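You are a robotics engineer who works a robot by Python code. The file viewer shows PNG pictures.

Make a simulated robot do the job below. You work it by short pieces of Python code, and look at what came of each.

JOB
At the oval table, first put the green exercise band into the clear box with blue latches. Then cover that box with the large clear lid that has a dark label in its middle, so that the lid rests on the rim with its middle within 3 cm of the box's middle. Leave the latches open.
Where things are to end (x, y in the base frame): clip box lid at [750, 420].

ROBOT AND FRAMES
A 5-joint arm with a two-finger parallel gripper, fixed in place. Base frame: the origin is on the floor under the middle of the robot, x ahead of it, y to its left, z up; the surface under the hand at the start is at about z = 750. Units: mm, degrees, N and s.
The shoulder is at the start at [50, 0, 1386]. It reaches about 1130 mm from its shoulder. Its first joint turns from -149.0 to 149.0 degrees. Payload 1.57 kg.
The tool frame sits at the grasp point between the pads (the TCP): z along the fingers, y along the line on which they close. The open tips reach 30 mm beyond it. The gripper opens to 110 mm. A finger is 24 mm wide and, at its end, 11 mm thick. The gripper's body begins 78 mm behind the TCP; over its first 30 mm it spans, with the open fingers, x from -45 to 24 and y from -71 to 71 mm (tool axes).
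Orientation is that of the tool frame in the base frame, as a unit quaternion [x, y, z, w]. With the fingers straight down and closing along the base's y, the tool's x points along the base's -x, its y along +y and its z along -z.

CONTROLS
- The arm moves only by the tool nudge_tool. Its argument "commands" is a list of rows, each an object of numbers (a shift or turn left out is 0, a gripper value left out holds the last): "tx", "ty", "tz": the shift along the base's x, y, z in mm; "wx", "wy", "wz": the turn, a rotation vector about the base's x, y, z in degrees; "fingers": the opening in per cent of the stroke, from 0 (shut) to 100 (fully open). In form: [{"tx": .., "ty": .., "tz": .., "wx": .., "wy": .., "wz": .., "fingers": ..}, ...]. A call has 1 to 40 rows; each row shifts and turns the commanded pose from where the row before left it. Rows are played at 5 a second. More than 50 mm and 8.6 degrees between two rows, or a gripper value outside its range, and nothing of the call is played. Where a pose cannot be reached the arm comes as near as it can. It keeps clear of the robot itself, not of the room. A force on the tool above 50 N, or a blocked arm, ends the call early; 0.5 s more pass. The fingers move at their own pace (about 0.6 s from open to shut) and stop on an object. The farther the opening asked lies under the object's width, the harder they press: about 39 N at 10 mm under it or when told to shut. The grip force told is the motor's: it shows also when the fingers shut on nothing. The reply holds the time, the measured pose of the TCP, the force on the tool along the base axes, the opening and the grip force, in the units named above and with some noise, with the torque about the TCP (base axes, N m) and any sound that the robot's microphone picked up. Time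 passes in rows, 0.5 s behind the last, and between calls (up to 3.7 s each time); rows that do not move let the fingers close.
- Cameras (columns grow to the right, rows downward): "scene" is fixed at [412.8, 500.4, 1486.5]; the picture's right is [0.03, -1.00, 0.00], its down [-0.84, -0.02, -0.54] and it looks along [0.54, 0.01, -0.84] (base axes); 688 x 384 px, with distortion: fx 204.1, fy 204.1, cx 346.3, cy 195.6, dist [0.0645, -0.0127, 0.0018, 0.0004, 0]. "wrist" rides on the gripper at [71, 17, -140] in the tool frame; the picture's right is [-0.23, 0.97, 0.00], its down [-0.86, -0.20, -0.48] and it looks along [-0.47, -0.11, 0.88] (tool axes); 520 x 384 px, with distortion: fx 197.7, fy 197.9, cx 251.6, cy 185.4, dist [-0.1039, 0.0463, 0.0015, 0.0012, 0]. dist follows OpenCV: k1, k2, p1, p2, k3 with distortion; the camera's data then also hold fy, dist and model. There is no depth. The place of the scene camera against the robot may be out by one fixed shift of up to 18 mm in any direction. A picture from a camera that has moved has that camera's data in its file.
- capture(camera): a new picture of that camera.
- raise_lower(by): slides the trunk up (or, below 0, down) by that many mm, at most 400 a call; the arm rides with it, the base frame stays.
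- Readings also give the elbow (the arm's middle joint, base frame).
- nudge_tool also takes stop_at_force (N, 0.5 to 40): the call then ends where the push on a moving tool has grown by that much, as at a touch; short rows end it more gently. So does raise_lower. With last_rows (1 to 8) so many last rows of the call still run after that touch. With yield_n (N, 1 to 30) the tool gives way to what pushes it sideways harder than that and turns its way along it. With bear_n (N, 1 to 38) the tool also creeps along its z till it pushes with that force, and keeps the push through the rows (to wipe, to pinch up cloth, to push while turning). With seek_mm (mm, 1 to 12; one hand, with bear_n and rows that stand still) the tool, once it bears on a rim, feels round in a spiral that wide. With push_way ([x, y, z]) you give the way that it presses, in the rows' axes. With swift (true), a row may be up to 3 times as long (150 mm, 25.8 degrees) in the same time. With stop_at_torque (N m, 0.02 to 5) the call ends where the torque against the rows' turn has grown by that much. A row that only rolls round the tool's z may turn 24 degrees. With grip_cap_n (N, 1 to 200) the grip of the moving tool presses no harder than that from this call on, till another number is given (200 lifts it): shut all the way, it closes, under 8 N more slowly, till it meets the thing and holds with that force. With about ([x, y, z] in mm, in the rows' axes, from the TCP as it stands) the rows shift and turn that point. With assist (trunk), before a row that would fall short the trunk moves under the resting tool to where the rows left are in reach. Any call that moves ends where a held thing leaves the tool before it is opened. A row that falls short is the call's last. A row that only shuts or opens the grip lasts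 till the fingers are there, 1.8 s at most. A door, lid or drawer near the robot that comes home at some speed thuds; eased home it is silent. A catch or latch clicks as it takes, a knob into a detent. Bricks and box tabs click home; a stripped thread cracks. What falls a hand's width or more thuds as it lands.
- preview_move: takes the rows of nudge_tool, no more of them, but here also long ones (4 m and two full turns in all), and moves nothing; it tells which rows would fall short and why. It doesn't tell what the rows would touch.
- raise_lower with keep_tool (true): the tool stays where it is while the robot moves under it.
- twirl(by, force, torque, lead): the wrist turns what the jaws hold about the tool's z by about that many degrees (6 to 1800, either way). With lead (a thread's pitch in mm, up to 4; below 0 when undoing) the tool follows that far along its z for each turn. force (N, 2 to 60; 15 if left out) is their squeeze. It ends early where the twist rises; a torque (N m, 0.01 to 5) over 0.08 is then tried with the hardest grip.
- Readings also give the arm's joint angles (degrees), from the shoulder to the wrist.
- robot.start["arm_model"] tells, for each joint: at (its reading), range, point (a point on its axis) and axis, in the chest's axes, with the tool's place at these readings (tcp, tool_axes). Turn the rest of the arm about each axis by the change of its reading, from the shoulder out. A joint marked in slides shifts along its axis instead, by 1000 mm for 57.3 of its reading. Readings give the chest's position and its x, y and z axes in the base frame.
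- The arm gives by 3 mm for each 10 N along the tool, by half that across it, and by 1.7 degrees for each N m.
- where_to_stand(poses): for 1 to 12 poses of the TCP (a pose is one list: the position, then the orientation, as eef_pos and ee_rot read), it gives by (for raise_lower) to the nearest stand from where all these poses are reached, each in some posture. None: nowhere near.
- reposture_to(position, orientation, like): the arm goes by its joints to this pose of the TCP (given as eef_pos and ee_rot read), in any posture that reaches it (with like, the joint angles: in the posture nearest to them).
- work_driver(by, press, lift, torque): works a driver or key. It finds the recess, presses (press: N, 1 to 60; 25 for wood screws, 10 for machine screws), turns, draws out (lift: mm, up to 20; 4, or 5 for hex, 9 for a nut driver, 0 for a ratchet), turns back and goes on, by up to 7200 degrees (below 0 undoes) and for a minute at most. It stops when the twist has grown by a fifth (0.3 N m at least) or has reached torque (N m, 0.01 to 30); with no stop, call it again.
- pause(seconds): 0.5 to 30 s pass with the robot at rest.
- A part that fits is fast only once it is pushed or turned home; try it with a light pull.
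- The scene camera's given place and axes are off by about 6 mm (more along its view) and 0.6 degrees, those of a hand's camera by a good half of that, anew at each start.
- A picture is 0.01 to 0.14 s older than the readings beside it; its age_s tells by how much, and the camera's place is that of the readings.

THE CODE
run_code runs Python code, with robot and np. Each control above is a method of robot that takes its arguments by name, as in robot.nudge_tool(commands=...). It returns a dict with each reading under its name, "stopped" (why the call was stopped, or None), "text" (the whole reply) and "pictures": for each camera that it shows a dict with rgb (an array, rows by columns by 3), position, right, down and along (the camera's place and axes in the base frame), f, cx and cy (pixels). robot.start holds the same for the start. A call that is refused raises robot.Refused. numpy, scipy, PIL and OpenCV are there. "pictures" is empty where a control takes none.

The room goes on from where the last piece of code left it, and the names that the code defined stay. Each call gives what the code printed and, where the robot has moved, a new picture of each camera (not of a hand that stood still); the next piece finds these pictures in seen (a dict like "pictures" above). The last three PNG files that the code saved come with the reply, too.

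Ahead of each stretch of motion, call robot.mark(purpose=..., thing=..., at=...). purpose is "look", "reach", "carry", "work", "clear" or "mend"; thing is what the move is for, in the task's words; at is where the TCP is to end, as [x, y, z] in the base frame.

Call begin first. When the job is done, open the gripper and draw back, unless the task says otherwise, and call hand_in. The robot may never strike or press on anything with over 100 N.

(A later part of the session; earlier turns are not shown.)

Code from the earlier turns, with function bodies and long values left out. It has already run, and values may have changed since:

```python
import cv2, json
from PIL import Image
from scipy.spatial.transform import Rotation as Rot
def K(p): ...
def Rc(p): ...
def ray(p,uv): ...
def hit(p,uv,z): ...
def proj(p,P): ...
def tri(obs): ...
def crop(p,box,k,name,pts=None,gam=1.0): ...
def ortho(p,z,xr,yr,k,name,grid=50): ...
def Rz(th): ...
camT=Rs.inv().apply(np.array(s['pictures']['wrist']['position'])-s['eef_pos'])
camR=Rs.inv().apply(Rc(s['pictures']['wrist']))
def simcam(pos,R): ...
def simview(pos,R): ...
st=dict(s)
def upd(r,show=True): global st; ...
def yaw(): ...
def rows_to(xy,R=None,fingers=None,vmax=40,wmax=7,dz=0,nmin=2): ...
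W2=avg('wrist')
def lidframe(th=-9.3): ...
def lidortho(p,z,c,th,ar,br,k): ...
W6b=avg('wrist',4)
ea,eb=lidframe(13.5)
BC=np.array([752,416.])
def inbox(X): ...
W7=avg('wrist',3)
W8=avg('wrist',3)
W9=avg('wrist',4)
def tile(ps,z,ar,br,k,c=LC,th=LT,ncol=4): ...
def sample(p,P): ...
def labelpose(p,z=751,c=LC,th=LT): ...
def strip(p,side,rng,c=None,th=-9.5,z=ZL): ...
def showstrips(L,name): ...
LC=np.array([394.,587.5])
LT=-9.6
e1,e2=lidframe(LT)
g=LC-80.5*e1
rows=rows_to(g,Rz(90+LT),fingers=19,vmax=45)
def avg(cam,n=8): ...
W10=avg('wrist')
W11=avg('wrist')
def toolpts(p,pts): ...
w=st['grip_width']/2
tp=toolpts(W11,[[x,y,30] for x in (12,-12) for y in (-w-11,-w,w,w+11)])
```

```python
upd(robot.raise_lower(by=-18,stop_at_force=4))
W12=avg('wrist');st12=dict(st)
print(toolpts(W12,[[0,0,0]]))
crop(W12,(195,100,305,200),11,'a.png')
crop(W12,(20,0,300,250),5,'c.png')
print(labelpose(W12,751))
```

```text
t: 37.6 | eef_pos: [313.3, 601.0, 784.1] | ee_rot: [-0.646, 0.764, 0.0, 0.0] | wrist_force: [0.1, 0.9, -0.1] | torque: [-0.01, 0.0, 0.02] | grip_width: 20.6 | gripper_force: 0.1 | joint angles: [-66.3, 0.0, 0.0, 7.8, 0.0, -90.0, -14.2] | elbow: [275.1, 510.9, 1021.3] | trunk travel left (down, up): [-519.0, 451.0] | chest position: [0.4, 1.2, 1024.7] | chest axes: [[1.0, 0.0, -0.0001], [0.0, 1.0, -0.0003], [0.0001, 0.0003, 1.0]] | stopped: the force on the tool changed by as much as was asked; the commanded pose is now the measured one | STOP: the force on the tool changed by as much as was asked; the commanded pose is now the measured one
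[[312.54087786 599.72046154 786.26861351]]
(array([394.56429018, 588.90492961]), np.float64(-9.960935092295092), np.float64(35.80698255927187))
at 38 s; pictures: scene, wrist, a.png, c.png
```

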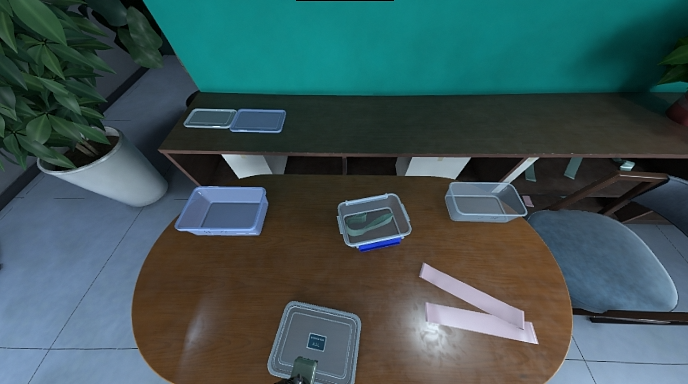

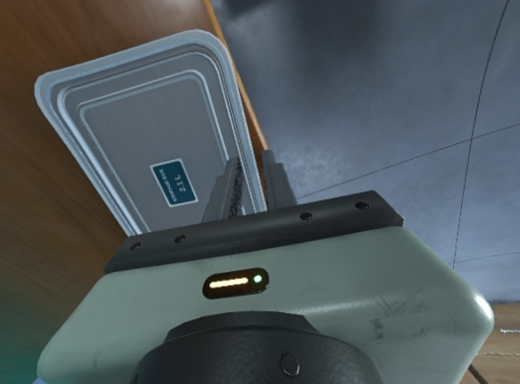

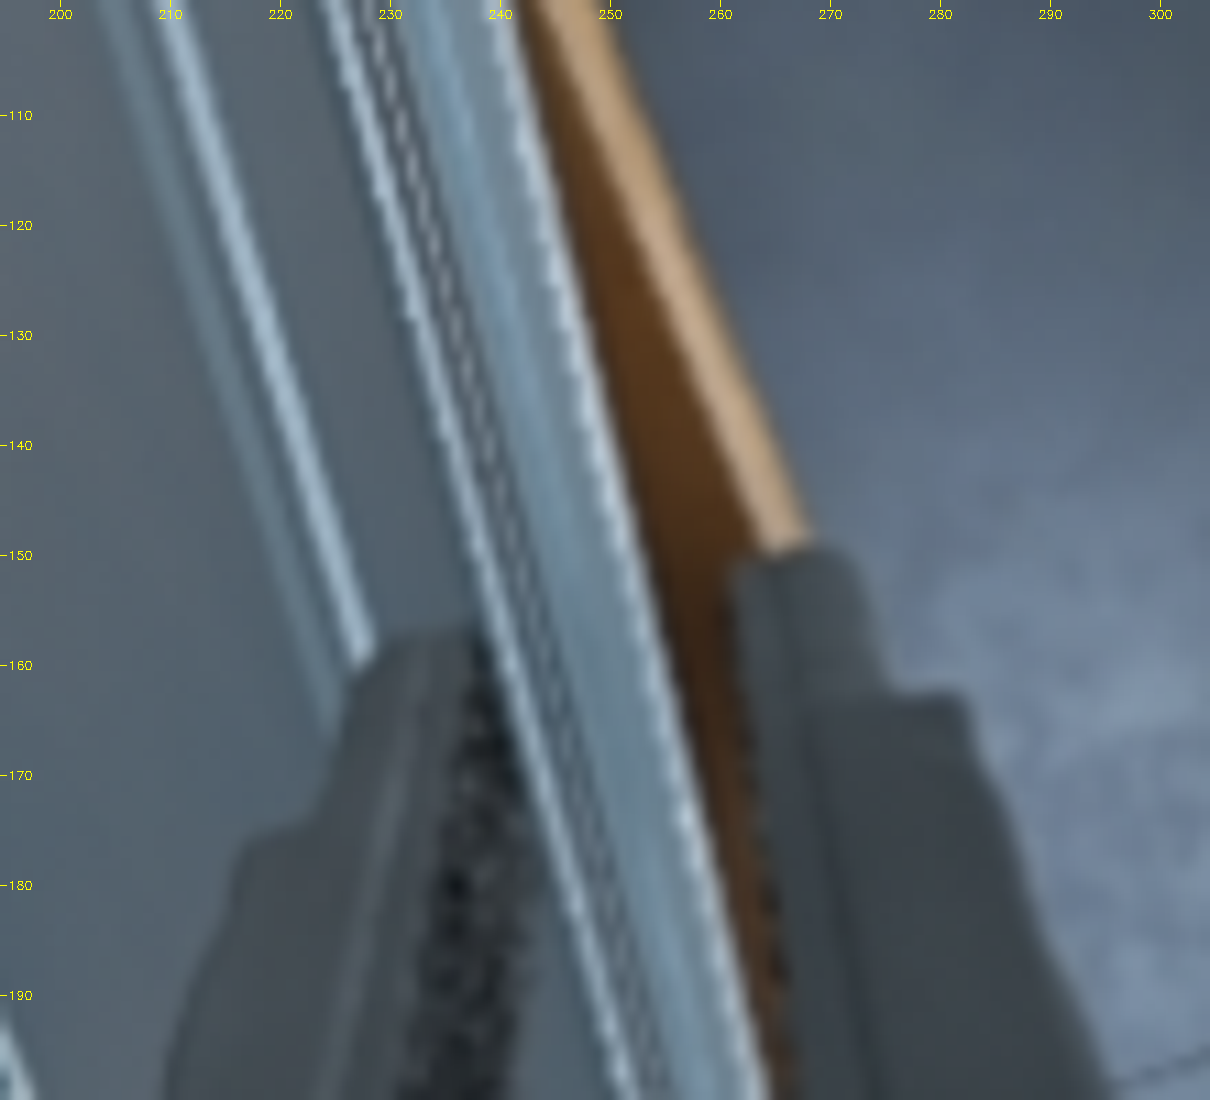

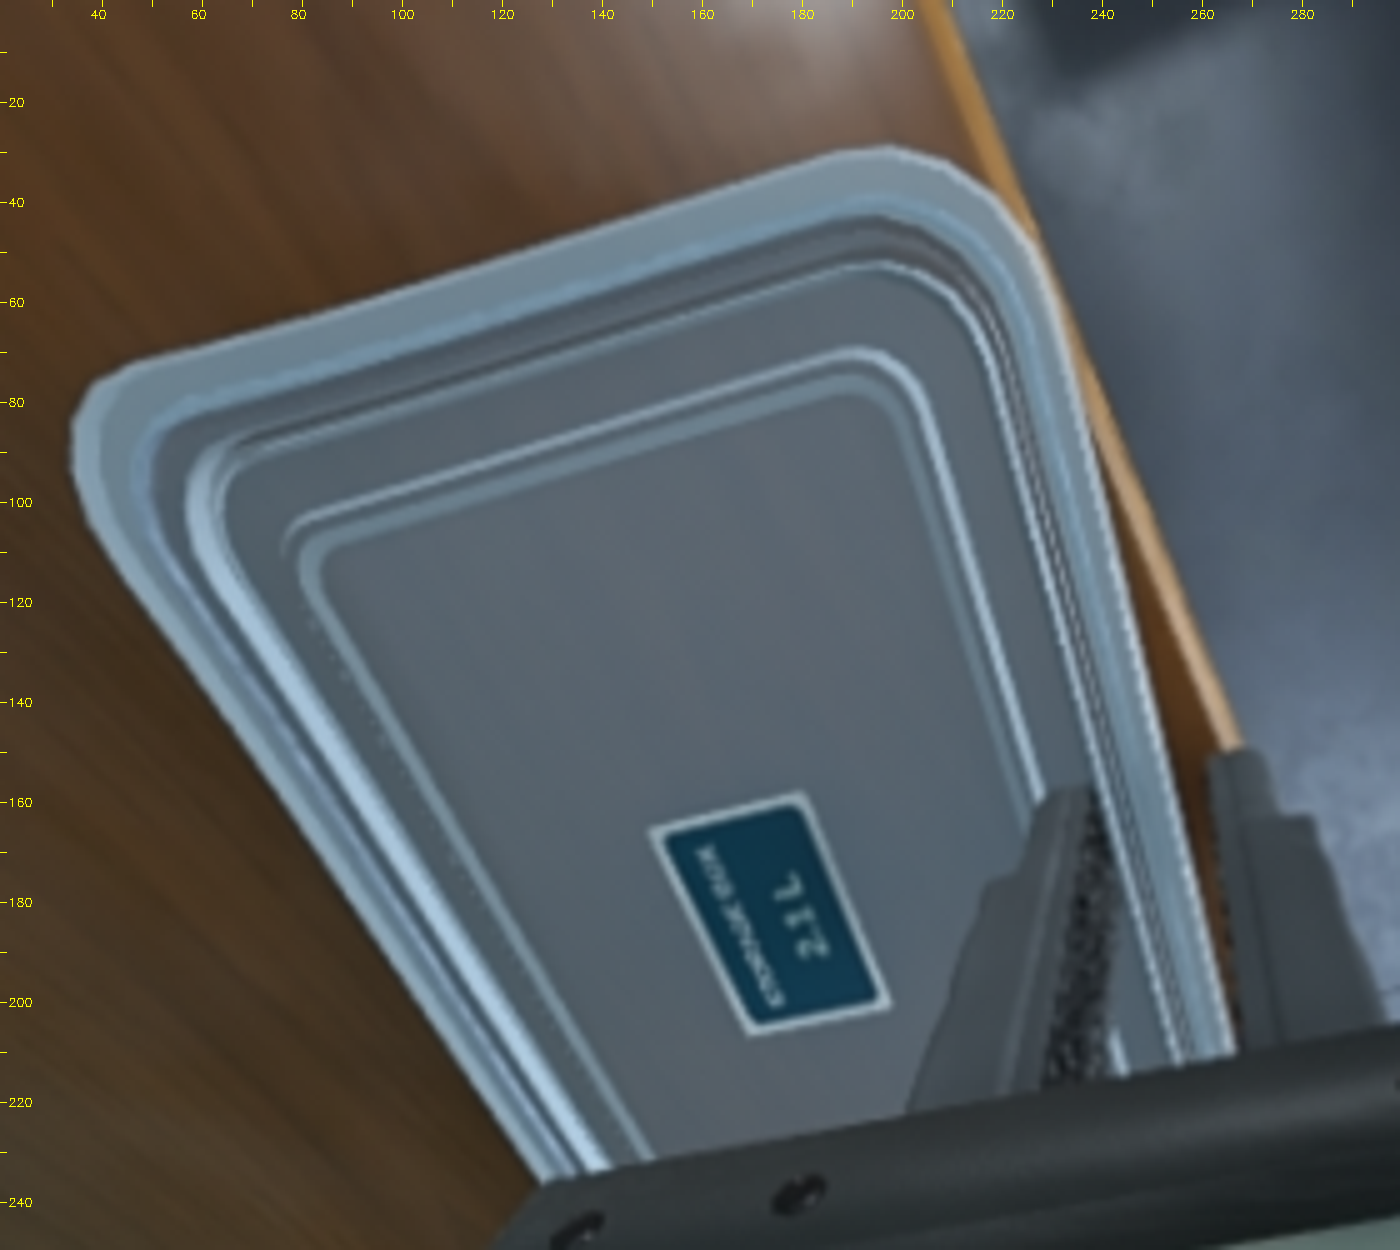

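```python
upd(robot.raise_lower(by=-1.5))
print(toolpts(avg('wrist',4),[[0,0,0]]))
if st['wrist_force'][2]<12:
    upd(robot.nudge_tool(commands=[{'fingers':0},{},{}]))
W13=avg('wrist');st13=dict(st)
print(toolpts(W13,[[0,0,0]]))
crop(W13,(195,100,305,200),11,'a.png')
crop(W13,(20,0,300,250),5,'c.png')
print(labelpose(W13,751))
```

```text
t: 38.1 | eef_pos: [313.1, 600.7, 783.8] | ee_rot: [-0.646, 0.764, 0.001, 0.0] | wrist_force: [-0.7, 1.1, 11.2] | torque: [-0.01, -0.15, 0.05] | grip_width: 20.6 | gripper_force: 0.1 | joint angles: [-66.3, 0.0, 0.0, 7.8, 0.1, -90.0, -14.3] | elbow: [272.8, 508.3, 1023.5] | trunk travel left (down, up): [-517.0, 453.0] | chest position: [-0.5, -0.0, 1021.7] | chest axes: [[1.0, 0.0, 0.0005], [0.0, 1.0, 0.0006], [-0.0005, -0.0006, 1.0]] | STOP: None
[[311.41524319 598.91092004 784.38862319]]
t: 39.3 | eef_pos: [313.1, 600.5, 783.7] | ee_rot: [-0.646, 0.763, 0.0, 0.003] | wrist_force: [1.0, 1.1, 15.2] | mean force: [0.51, 0.74, 13.51] | torque: [-0.12, -0.1, 0.03] | grip_width: 13.1 | gripper_force: 39.2 | joint angles: [-66.4, 0.0, 0.0, 7.8, -0.2, -89.8, -14.2] | elbow: [272.2, 510.5, 1024.4] | joints allow a turn about the tool's z of: [180.0, -150.0] | trunk travel left (down, up): [-517.0, 453.0] | chest position: [-0.5, -0.1, 1021.7] | chest axes: [[1.0, 0.0, 0.0005], [0.0, 1.0, 0.0007], [-0.0005, -0.0007, 1.0]] | STOP: None
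[[311.30044448 598.90936204 784.94218214]]
(array([389.53082315, 588.64614015]), np.float64(-9.796367521220567), np.float64(35.6011235777749))
at 39 s; pictures: scene, wrist, a.png, c.png
```

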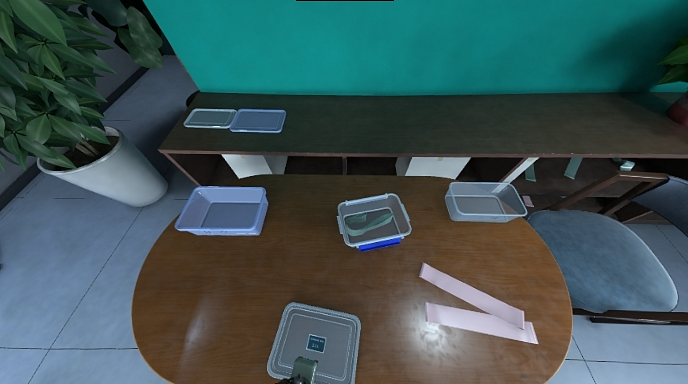

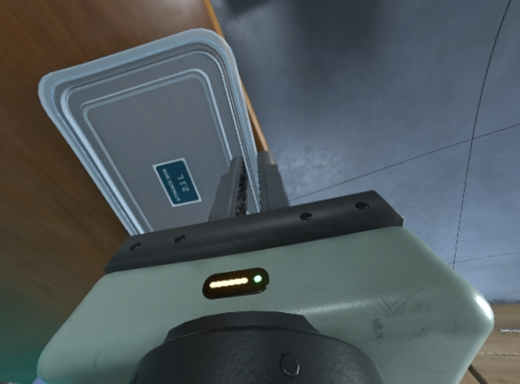

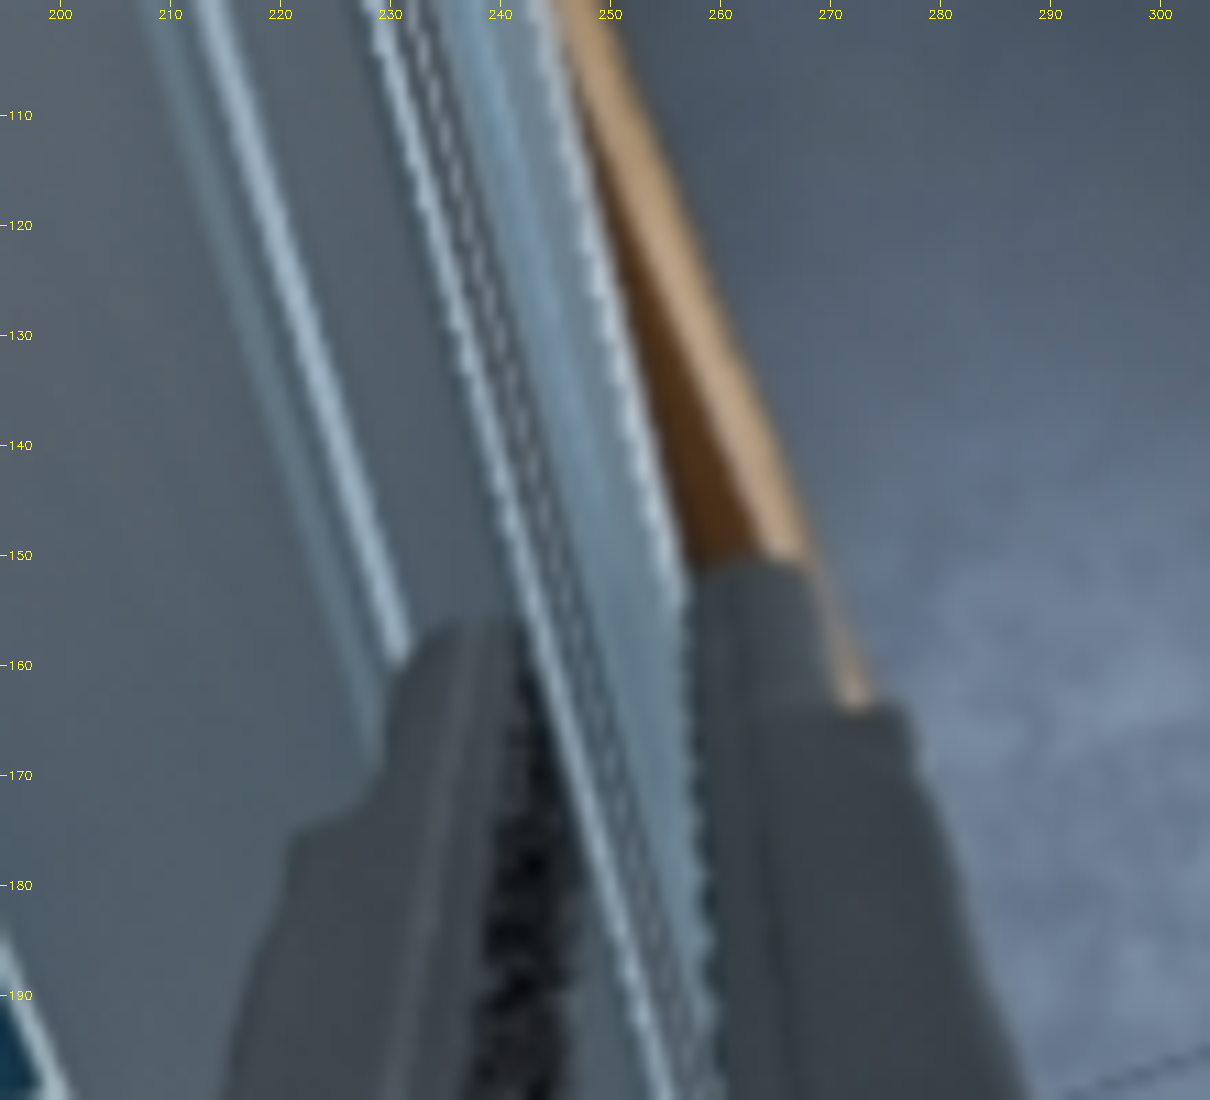

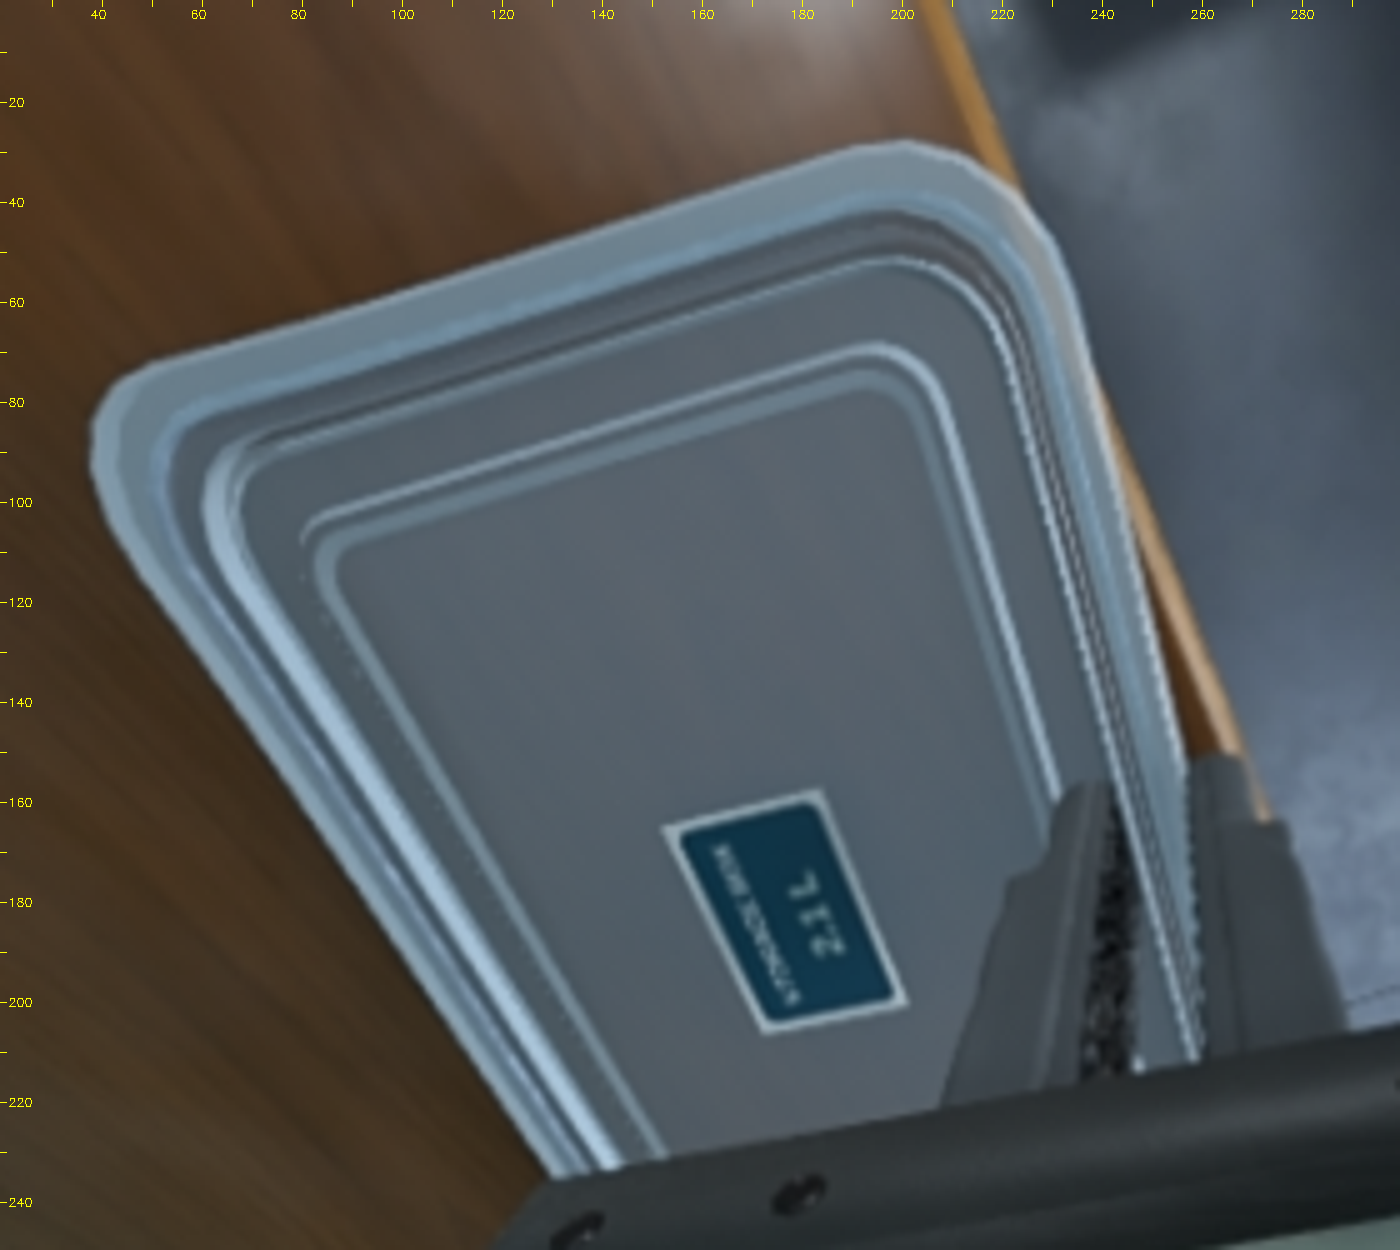

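```python
tg=BC-79*ea
robot.mark(purpose='carry',thing='large clear lid',at=[float(tg[0]),float(tg[1]),850])
upd(robot.raise_lower(by=25))
W14=avg('wrist');st14=dict(st)
print(toolpts(W14,[[0,0,0]]))
crop(W14,(195,100,305,200),11,'a.png')
crop(W14,(20,0,300,250),5,'c.png')
```

```text
t: 40.3 | eef_pos: [314.2, 601.4, 810.2] | ee_rot: [-0.645, 0.764, 0.001, 0.0] | wrist_force: [0.2, -0.8, -0.5] | torque: [0.0, 0.04, 0.0] | grip_width: 13.1 | gripper_force: 39.4 | joint angles: [-66.2, 0.0, 0.0, 7.8, 0.2, -90.0, -14.3] | elbow: [271.1, 508.2, 1047.5] | trunk travel left (down, up): [-542.0, 428.0] | chest position: [-0.1, 0.7, 1047.2] | chest axes: [[1.0, 0.0, 0.0], [0.0, 1.0, -0.0001], [0.0, 0.0001, 1.0]] | STOP: None
[[311.4197397  598.29091644 809.96134389]]
at 40 s; pictures: scene, wrist, a.png, c.png
```

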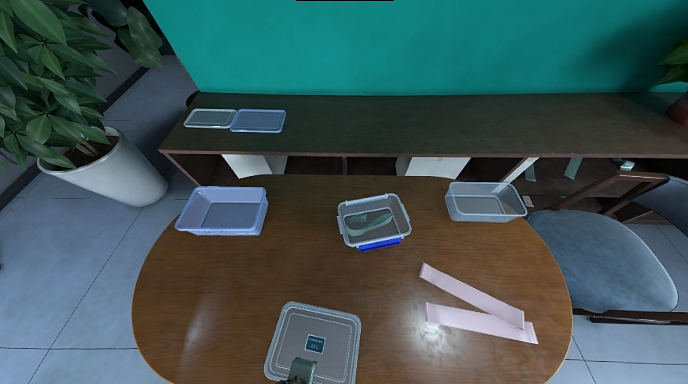

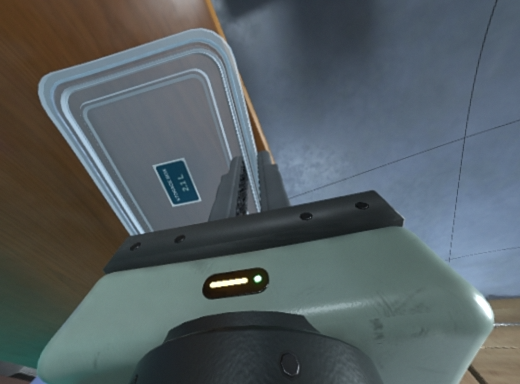

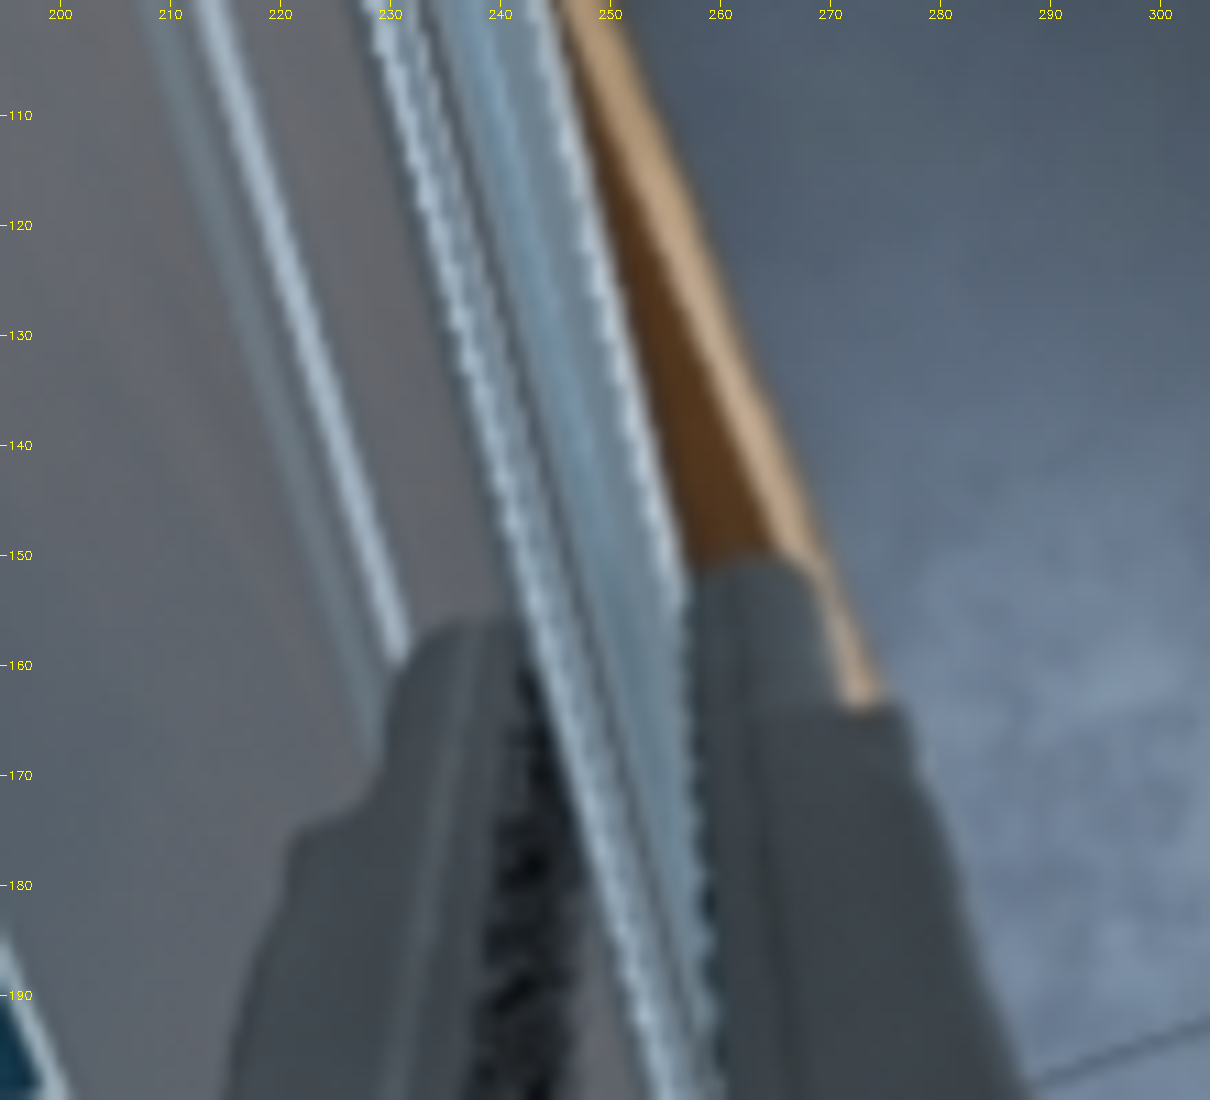

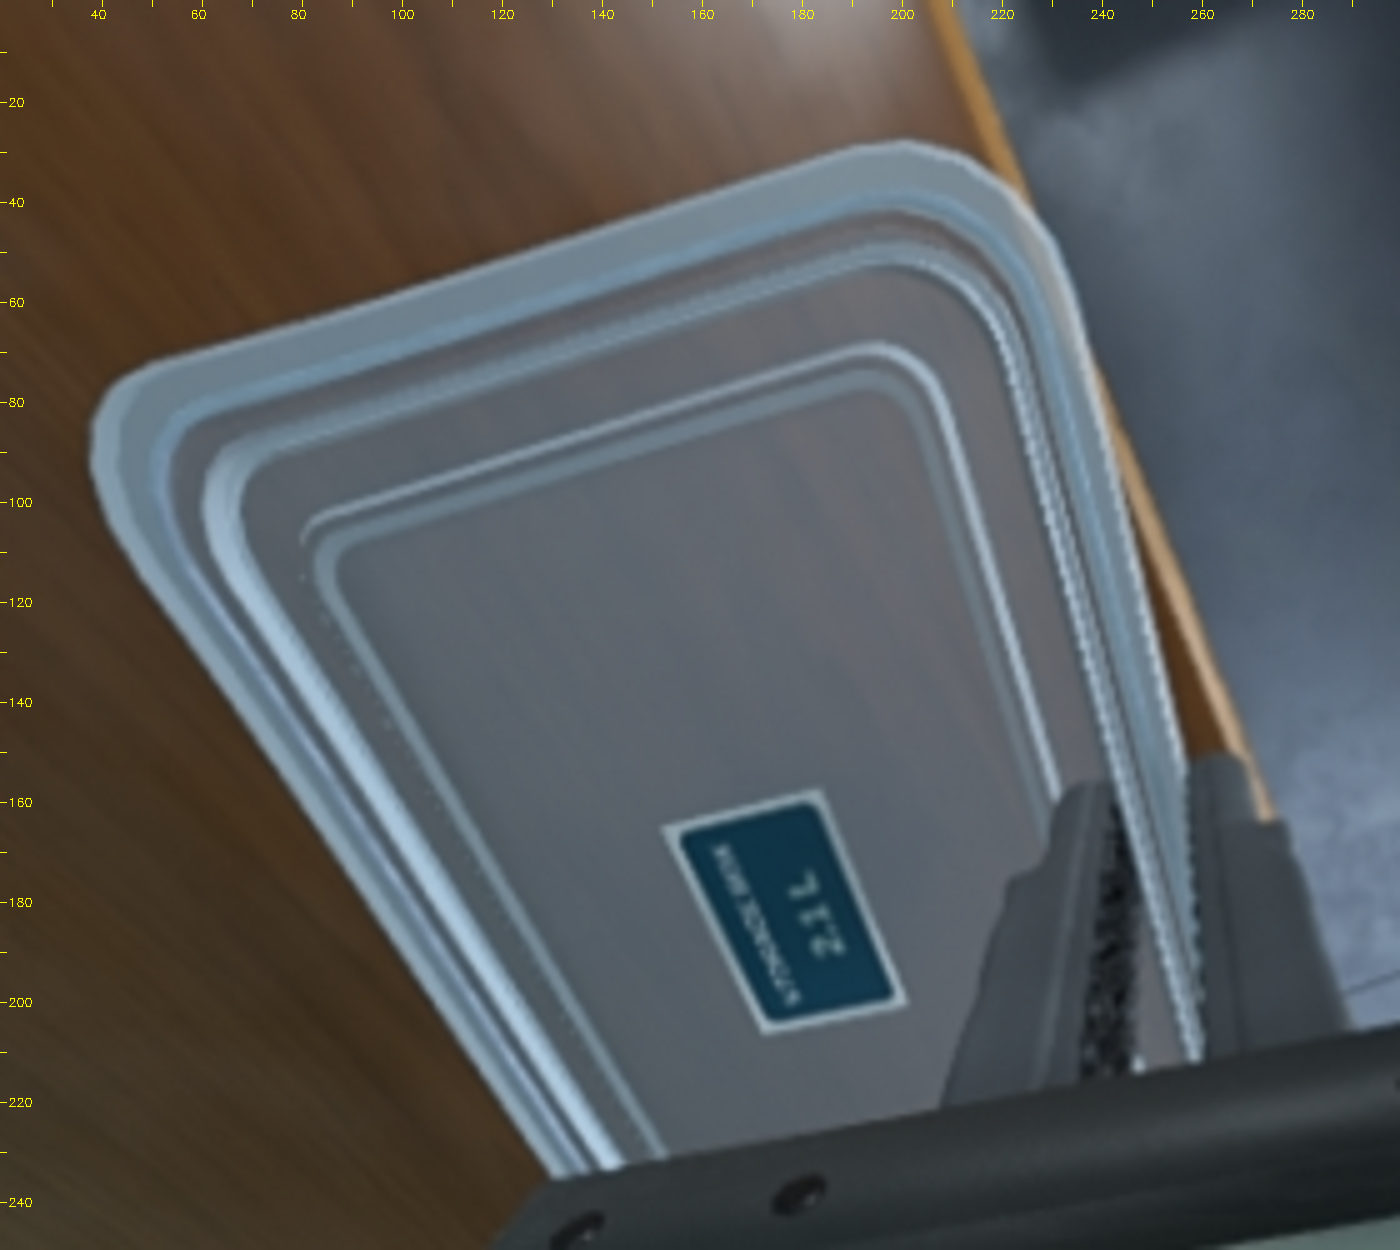

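```python
from scipy.optimize import least_squares
def edgepts(p,z,c,th,side,half,ts,w=7):
    e1_,e2_=lidframe(th)
    n,t={'a+':(e1_,e2_),'a-':(-e1_,e2_),'b+':(e2_,e1_),'b-':(-e2_,e1_)}[side]
    out=[]
    for t0 in ts:
        rr=np.arange(-w,w,.1)+half
        T,Rr=np.meshgrid(np.arange(t0-2,t0+2,.5),rr,indexing='ij')
        P=np.dstack([c[0]+Rr*n[0]+T*t[0],c[1]+Rr*n[1]+T*t[1],T*0+z])
        g=sample(p,P).mean(0)[:,1];d=np.convolve(np.gradient(g),np.ones(7)/7,'same')
        out.append(round(float(rr[np.argmin(d)]),1))
    return out
for z in (816,820,824):
    print('z',z)
    for n,p in (('W6',W6b),('W9',W9),('W7',W7),('W8',W8)):
        print(n,'a+',edgepts(p,z,BC,13.5,'a+',83,(-90,-50,0,50)),'a-',edgepts(p,z,BC,13.5,'a-',83,(-90,-50,0,50)),'b-',edgepts(p,z,BC,13.5,'b-',116,(-50,-42,42,50)),'b+',edgepts(p,z,BC,13.5,'b+',116,(-52,-44)))
print(labelpose(W13,754),toolpts(W13,[[0,0,0]]),yaw())
print(labelpose(W14,779),toolpts(W14,[[0,0,0]]))
c,th,_=labelpose(W14,779)
for z in (779,782,785): print(z,[ (sd,edgepts(W14,z,c,th,sd,h,ts)) for sd,h,ts in (('a+',84,(-80,-40,0,40)),('a-',84,(-60,-40,-25)),('b-',116,(-50,0,50)))])
Image.fromarray(np.hstack([lidortho(p,820,BC,13.5,(-110,110),(-135,135),2.8) for p in (W6b,W9)])).save('c.png')
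```

```text
z 816
W6 a+ [84.2, 85.3, 85.8, 86.6] a- [86.2, 85.9, 85.8, 89.0] b- [116.9, 117.0, 117.8, 117.9] b+ [120.4, 119.0]
W9 a+ [84.2, 84.5, 84.8, 85.3] a- [88.3, 88.5, 89.0, 89.2] b- [113.3, 115.2, 118.0, 118.0] b+ [112.3, 110.7]
W7 a+ [85.5, 85.9, 86.5, 86.7] a- [87.8, 87.7, 87.9, 87.9] b- [109.3, 111.0, 119.0, 119.0] b+ [118.0, 115.6]
W8 a+ [86.0, 86.5, 87.2, 85.4] a- [76.0, 89.1, 89.6, 89.6] b- [109.0, 109.0, 113.4, 114.7] b+ [116.0, 109.4]
z 820
W6 a+ [83.3, 83.9, 84.6, 85.4] a- [85.6, 85.2, 85.1, 88.4] b- [116.0, 116.2, 116.9, 117.0] b+ [118.7, 117.2]
W9 a+ [81.9, 82.2, 82.7, 82.9] a- [87.0, 87.2, 87.8, 88.0] b- [112.1, 114.0, 116.8, 116.8] b+ [109.3, 110.5]
W7 a+ [83.0, 83.5, 84.0, 84.4] a- [86.5, 86.3, 86.6, 86.5] b- [109.5, 109.8, 117.7, 117.8] b+ [114.2, 120.6]
W8 a+ [82.6, 83.0, 83.7, 83.8] a- [76.0, 87.1, 88.3, 85.2] b- [109.0, 109.0, 112.1, 113.4] b+ [116.2, 118.0]
z 824
W6 a+ [81.7, 82.7, 83.2, 83.8] a- [84.9, 84.5, 84.5, 87.5] b- [115.2, 115.3, 116.0, 116.1] b+ [116.9, 115.5]
W9 a+ [79.7, 80.0, 80.5, 80.6] a- [85.8, 85.9, 86.7, 86.9] b- [111.0, 112.8, 115.6, 115.6] b+ [121.3, 122.6]
W7 a+ [80.7, 81.1, 81.6, 82.0] a- [85.1, 85.0, 85.2, 85.1] b- [109.0, 109.0, 116.4, 116.5] b+ [110.6, 116.7]
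W8 a+ [79.1, 79.5, 80.1, 77.3] a- [76.0, 85.2, 84.5, 81.9] b- [109.0, 109.0, 110.8, 112.0] b+ [110.9, 119.6]
(array([387.72498087, 587.67086838]), np.float64(-9.764121689585624), np.float64(34.955400155054726)) [[311.30044448 598.90936204 784.94218214]] [8.03447903e+01 7.39321292e-02 8.75724032e-02]
(array([387.48168962, 586.85426587]), np.float64(-9.567789342879717), np.float64(34.939089856491684)) [[311.4197397  598.29091644 809.96134389]]
779 [('a+', [84.5, 84.6, 84.6, 84.7]), ('a-', [82.6, 82.8, 82.8]), ('b-', [114.5, 114.4, 114.3])]
782 [('a+', [81.4, 81.4, 81.5, 81.7]), ('a-', [82.7, 83.0, 83.0]), ('b-', [113.7, 113.7, 113.5])]
785 [('a+', [78.3, 78.3, 78.4, 78.5]), ('a-', [82.9, 83.1, 83.1]), ('b-', [112.9, 112.9, 112.7])]
at 40 s; pictures: c.png
```

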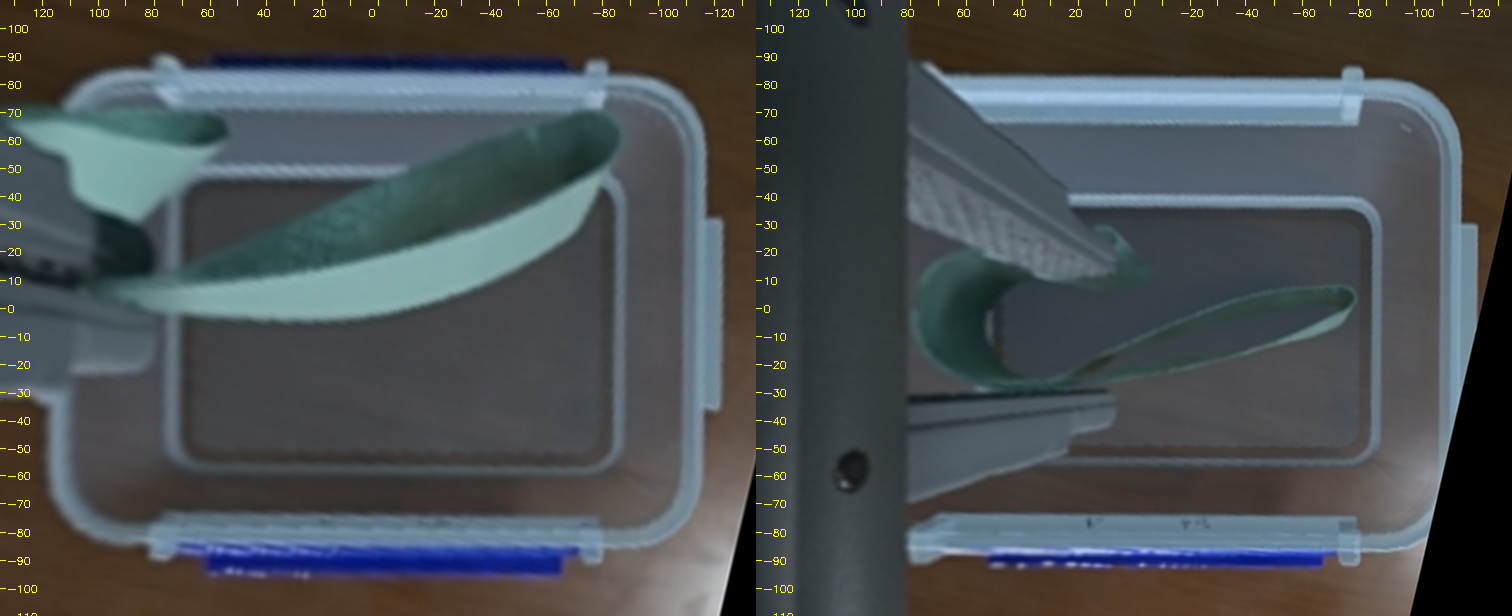

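```python
BC=np.array([750.7,415.7]);BT=13.1;ea,eb=lidframe(BT)
tg=BC-77*ea-1.5*eb+[.5,.7]
robot.mark(purpose='carry',thing='large clear lid',at=[float(tg[0]),float(tg[1]),852])
upd(robot.raise_lower(by=66))
if st['grip_width']>11 and not st['stopped']:
    rows=rows_to(tg,Rz(90+BT),vmax=36)
    print(len(rows),robot.preview_move(commands=rows)['text'])
    upd(robot.nudge_tool(commands=rows))
W15=avg('wrist');S15=avg('scene',4);st15=dict(st)
print(toolpts(W15,[[0,0,0]]))
crop(S15,(320,170,430,270),9,'b.png')
crop(W15,(20,0,300,250),5,'c.png')
```

```text
t: 41.6 | eef_pos: [312.0, 601.3, 875.1] | ee_rot: [-0.645, 0.764, 0.001, 0.0] | wrist_force: [0.0, 0.5, 0.0] | torque: [0.03, 0.05, 0.01] | grip_width: 13.1 | gripper_force: 38.8 | joint angles: [-66.3, 0.0, 0.0, 7.8, 0.2, -90.0, -14.3] | elbow: [275.7, 508.3, 1112.6] | trunk travel left (down, up): [-608.0, 362.0] | chest position: [0.7, -0.2, 1112.9] | chest axes: [[1.0, 0.0, 0.0], [0.0, 1.0, -0.0001], [0.0, 0.0001, 1.0]] | STOP: None
18 every row is in reach
t: 43.1 | eef_pos: [397.0, 552.4, 874.8] | ee_rot: [-0.68, 0.733, 0.003, -0.003] | wrist_force: [0.5, 0.1, 0.2] | torque: [-0.02, 0.0, 0.02] | grip_width: 0.1 | gripper_force: 28.1 | joint angles: [-57.7, 0.0, 0.0, 7.7, 0.5, -90.2, -28.0] | elbow: [347.1, 470.6, 1112.1] | joints allow a turn about the tool's z of: [200.0, -140.0] | trunk travel left (down, up): [-609.0, 361.0] | chest position: [-0.6, -0.3, 1113.9] | chest axes: [[1.0, 0.0, 0.0], [0.0, 1.0, -0.0001], [0.0, 0.0001, 1.0]] | stopped in row 6: the held thing left the tool; the commanded pose is now the measured one | STOP: stopped in row 6: the held thing left the tool; the commanded pose is now the measured one
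[[395.18590915 551.73937545 875.13655044]]
at 43 s; pictures: scene, wrist, b.png, c.png
```

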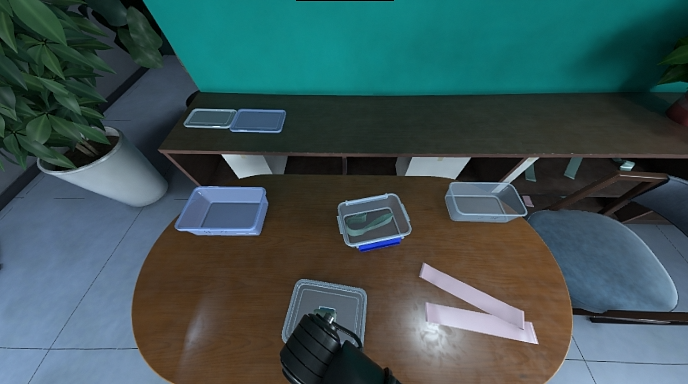

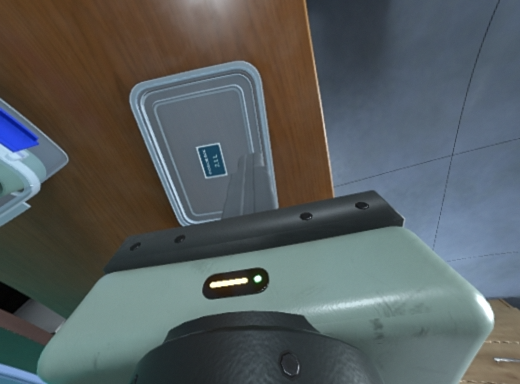

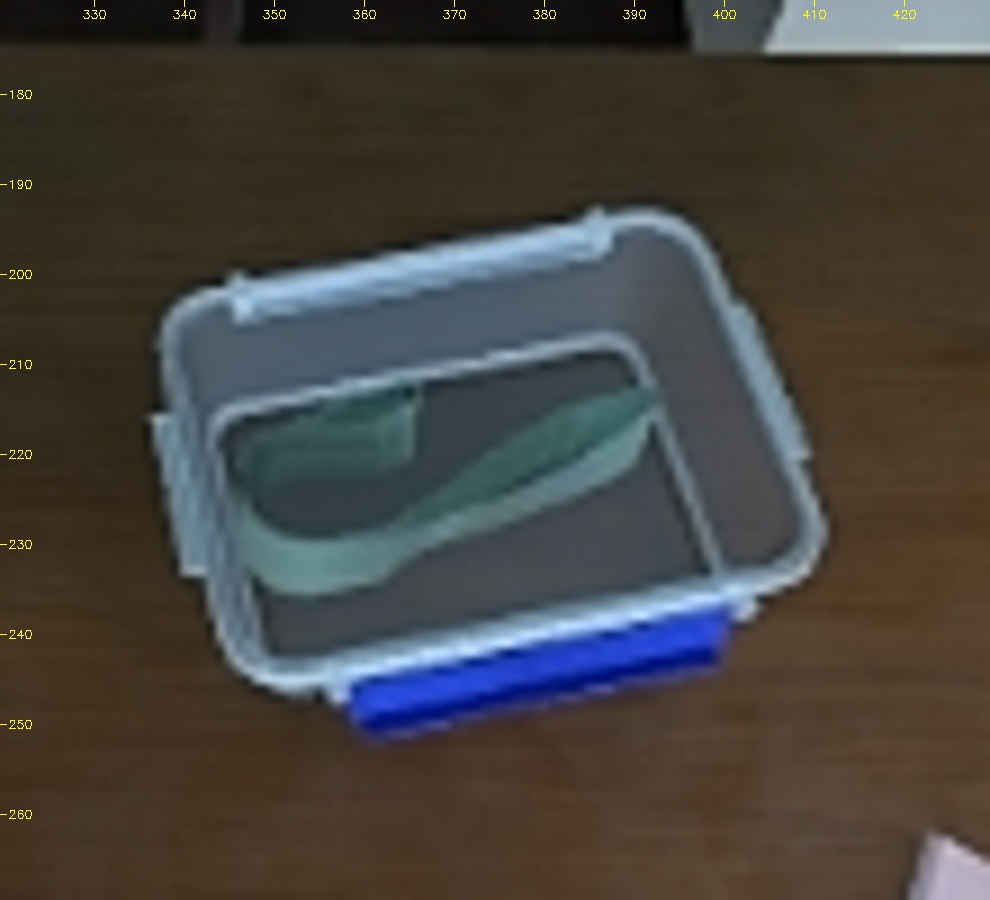

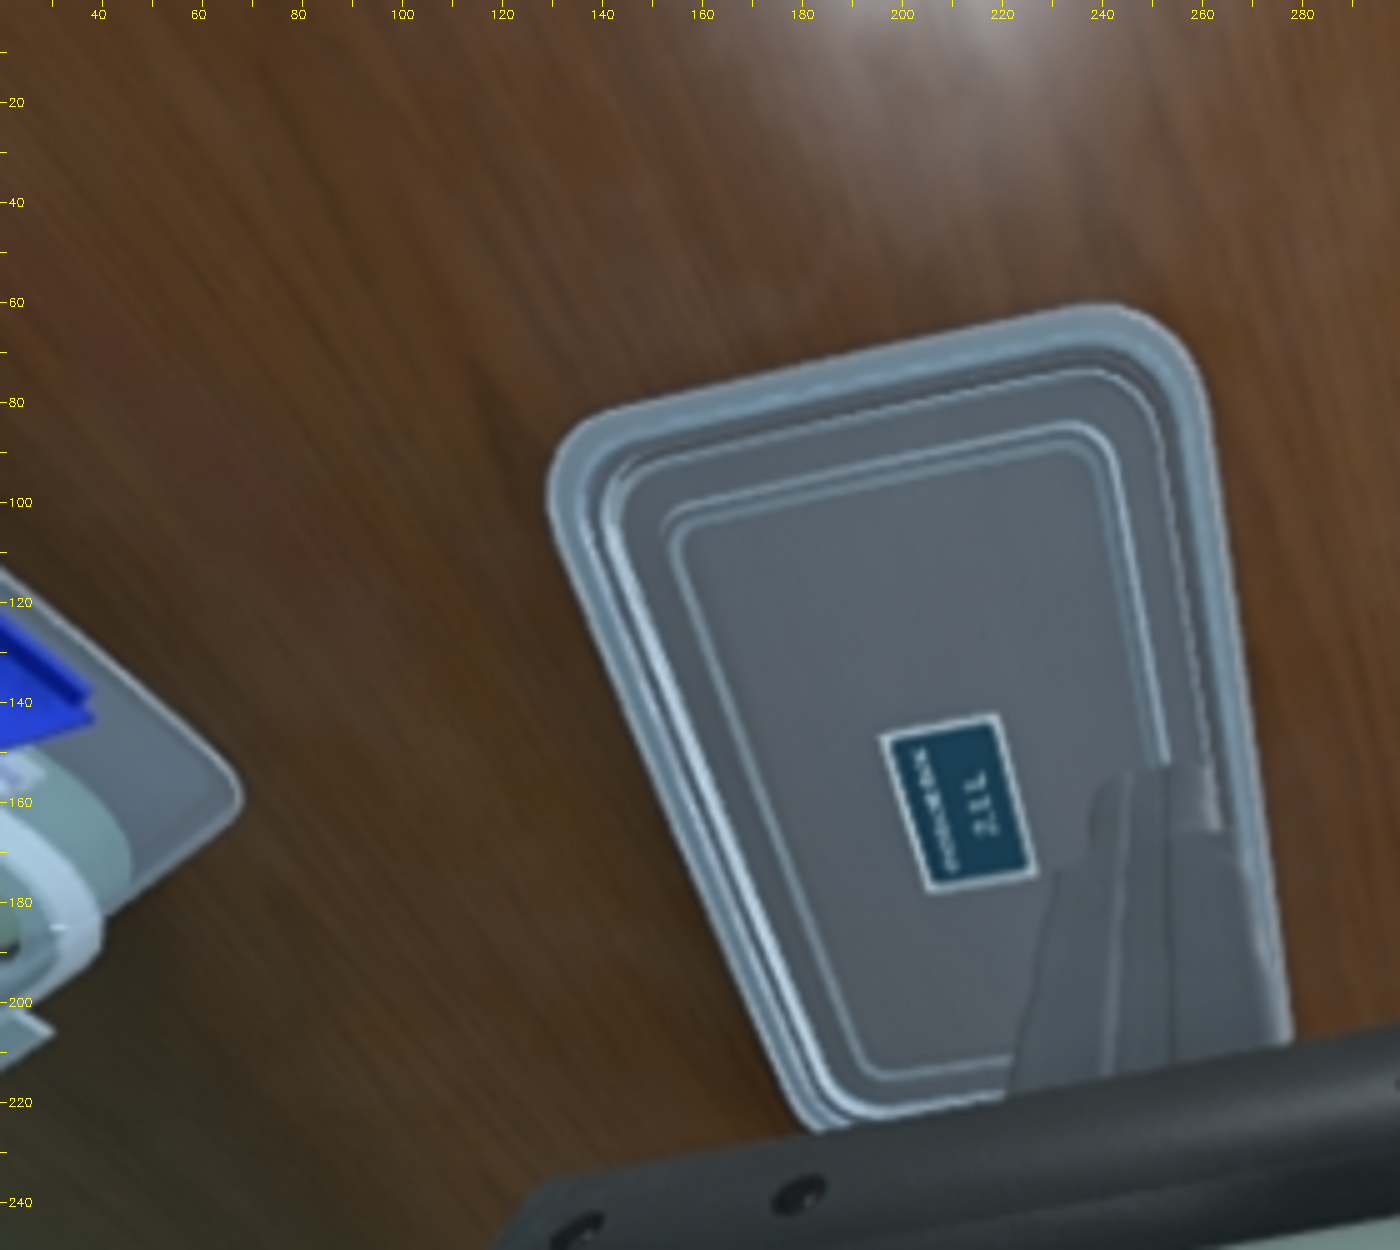

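```python
def shift(pa,pb,box):
    x0,y0,x1,y1=box
    a=pa['rgb'][y0:y1,x0:x1,1].astype(np.float32);b=pb['rgb'][y0:y1,x0:x1,1].astype(np.float32)
    M=np.eye(2,3,dtype=np.float32)
    cc,M=cv2.findTransformECC(a,b,M,cv2.MOTION_TRANSLATION,(3,200,1e-7),None,1);return np.round(M[:,2],2),round(cc,3)
for bx in [(145,152,208,212),(32,66,52,110),(185,20,215,38)]: print(bx,shift(W13,W14,bx))
c15,th15,_=labelpose(W15,754,c=(455,565),th=-5);print(c15,th15,labelpose(W15,754,c=c15,th=th15))
def strip2(p,side,rng,z,c0,th0):
    c,th,_=labelpose(p,z,c=c0,th=th0);return strip(p,side,rng,c=c,th=th,z=z)
L=[]
for n,p,z,c0,t0 in (('W14',W14,779,(387.5,587),-9.6),('W13',W13,754,(387.5,587),-9.6),('W11',W11,754,LC,-9.8),('W10',W10,754,LC,-9.8),('W15',W15,754,c15,th15)):
    for sd,rg in (('a+',(-70,-30)),('a-',(-70,-30)),('b-',(-30,30))):
        L.append((n+sd,*strip2(p,sd,rg,z,c0,t0)))
L.append(('W2b+',*strip2(W2,'b+',(28,48),754,LC,-9.8)));L.append(('W2b-',*strip2(W2,'b-',(10,40),754,LC,-9.8)));L.append(('W2a+',*strip2(W2,'a+',(-30,30),754,LC,-9.8)))
showstrips(L,'a.png')
crop(W14,(30,55,130,155),11,'b.png')
crop(W2,(420,110,520,200),12,'c.png')
```

```text
(145, 152, 208, 212) (array([-0.03, -0.01], dtype=float32), 0.997)
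(32, 66, 52, 110) (array([-0.05, -0.01], dtype=float32), 0.999)
(185, 20, 215, 38) (array([ 0.23, -0.02], dtype=float32), 0.957)
[458.34688574 564.06150153] -7.6684354627586915 (array([458.34742652, 564.06018333]), np.float64(-7.626395434153473), np.float64(34.59537541348554))
at 43 s; pictures: a.png, b.png, c.png
```

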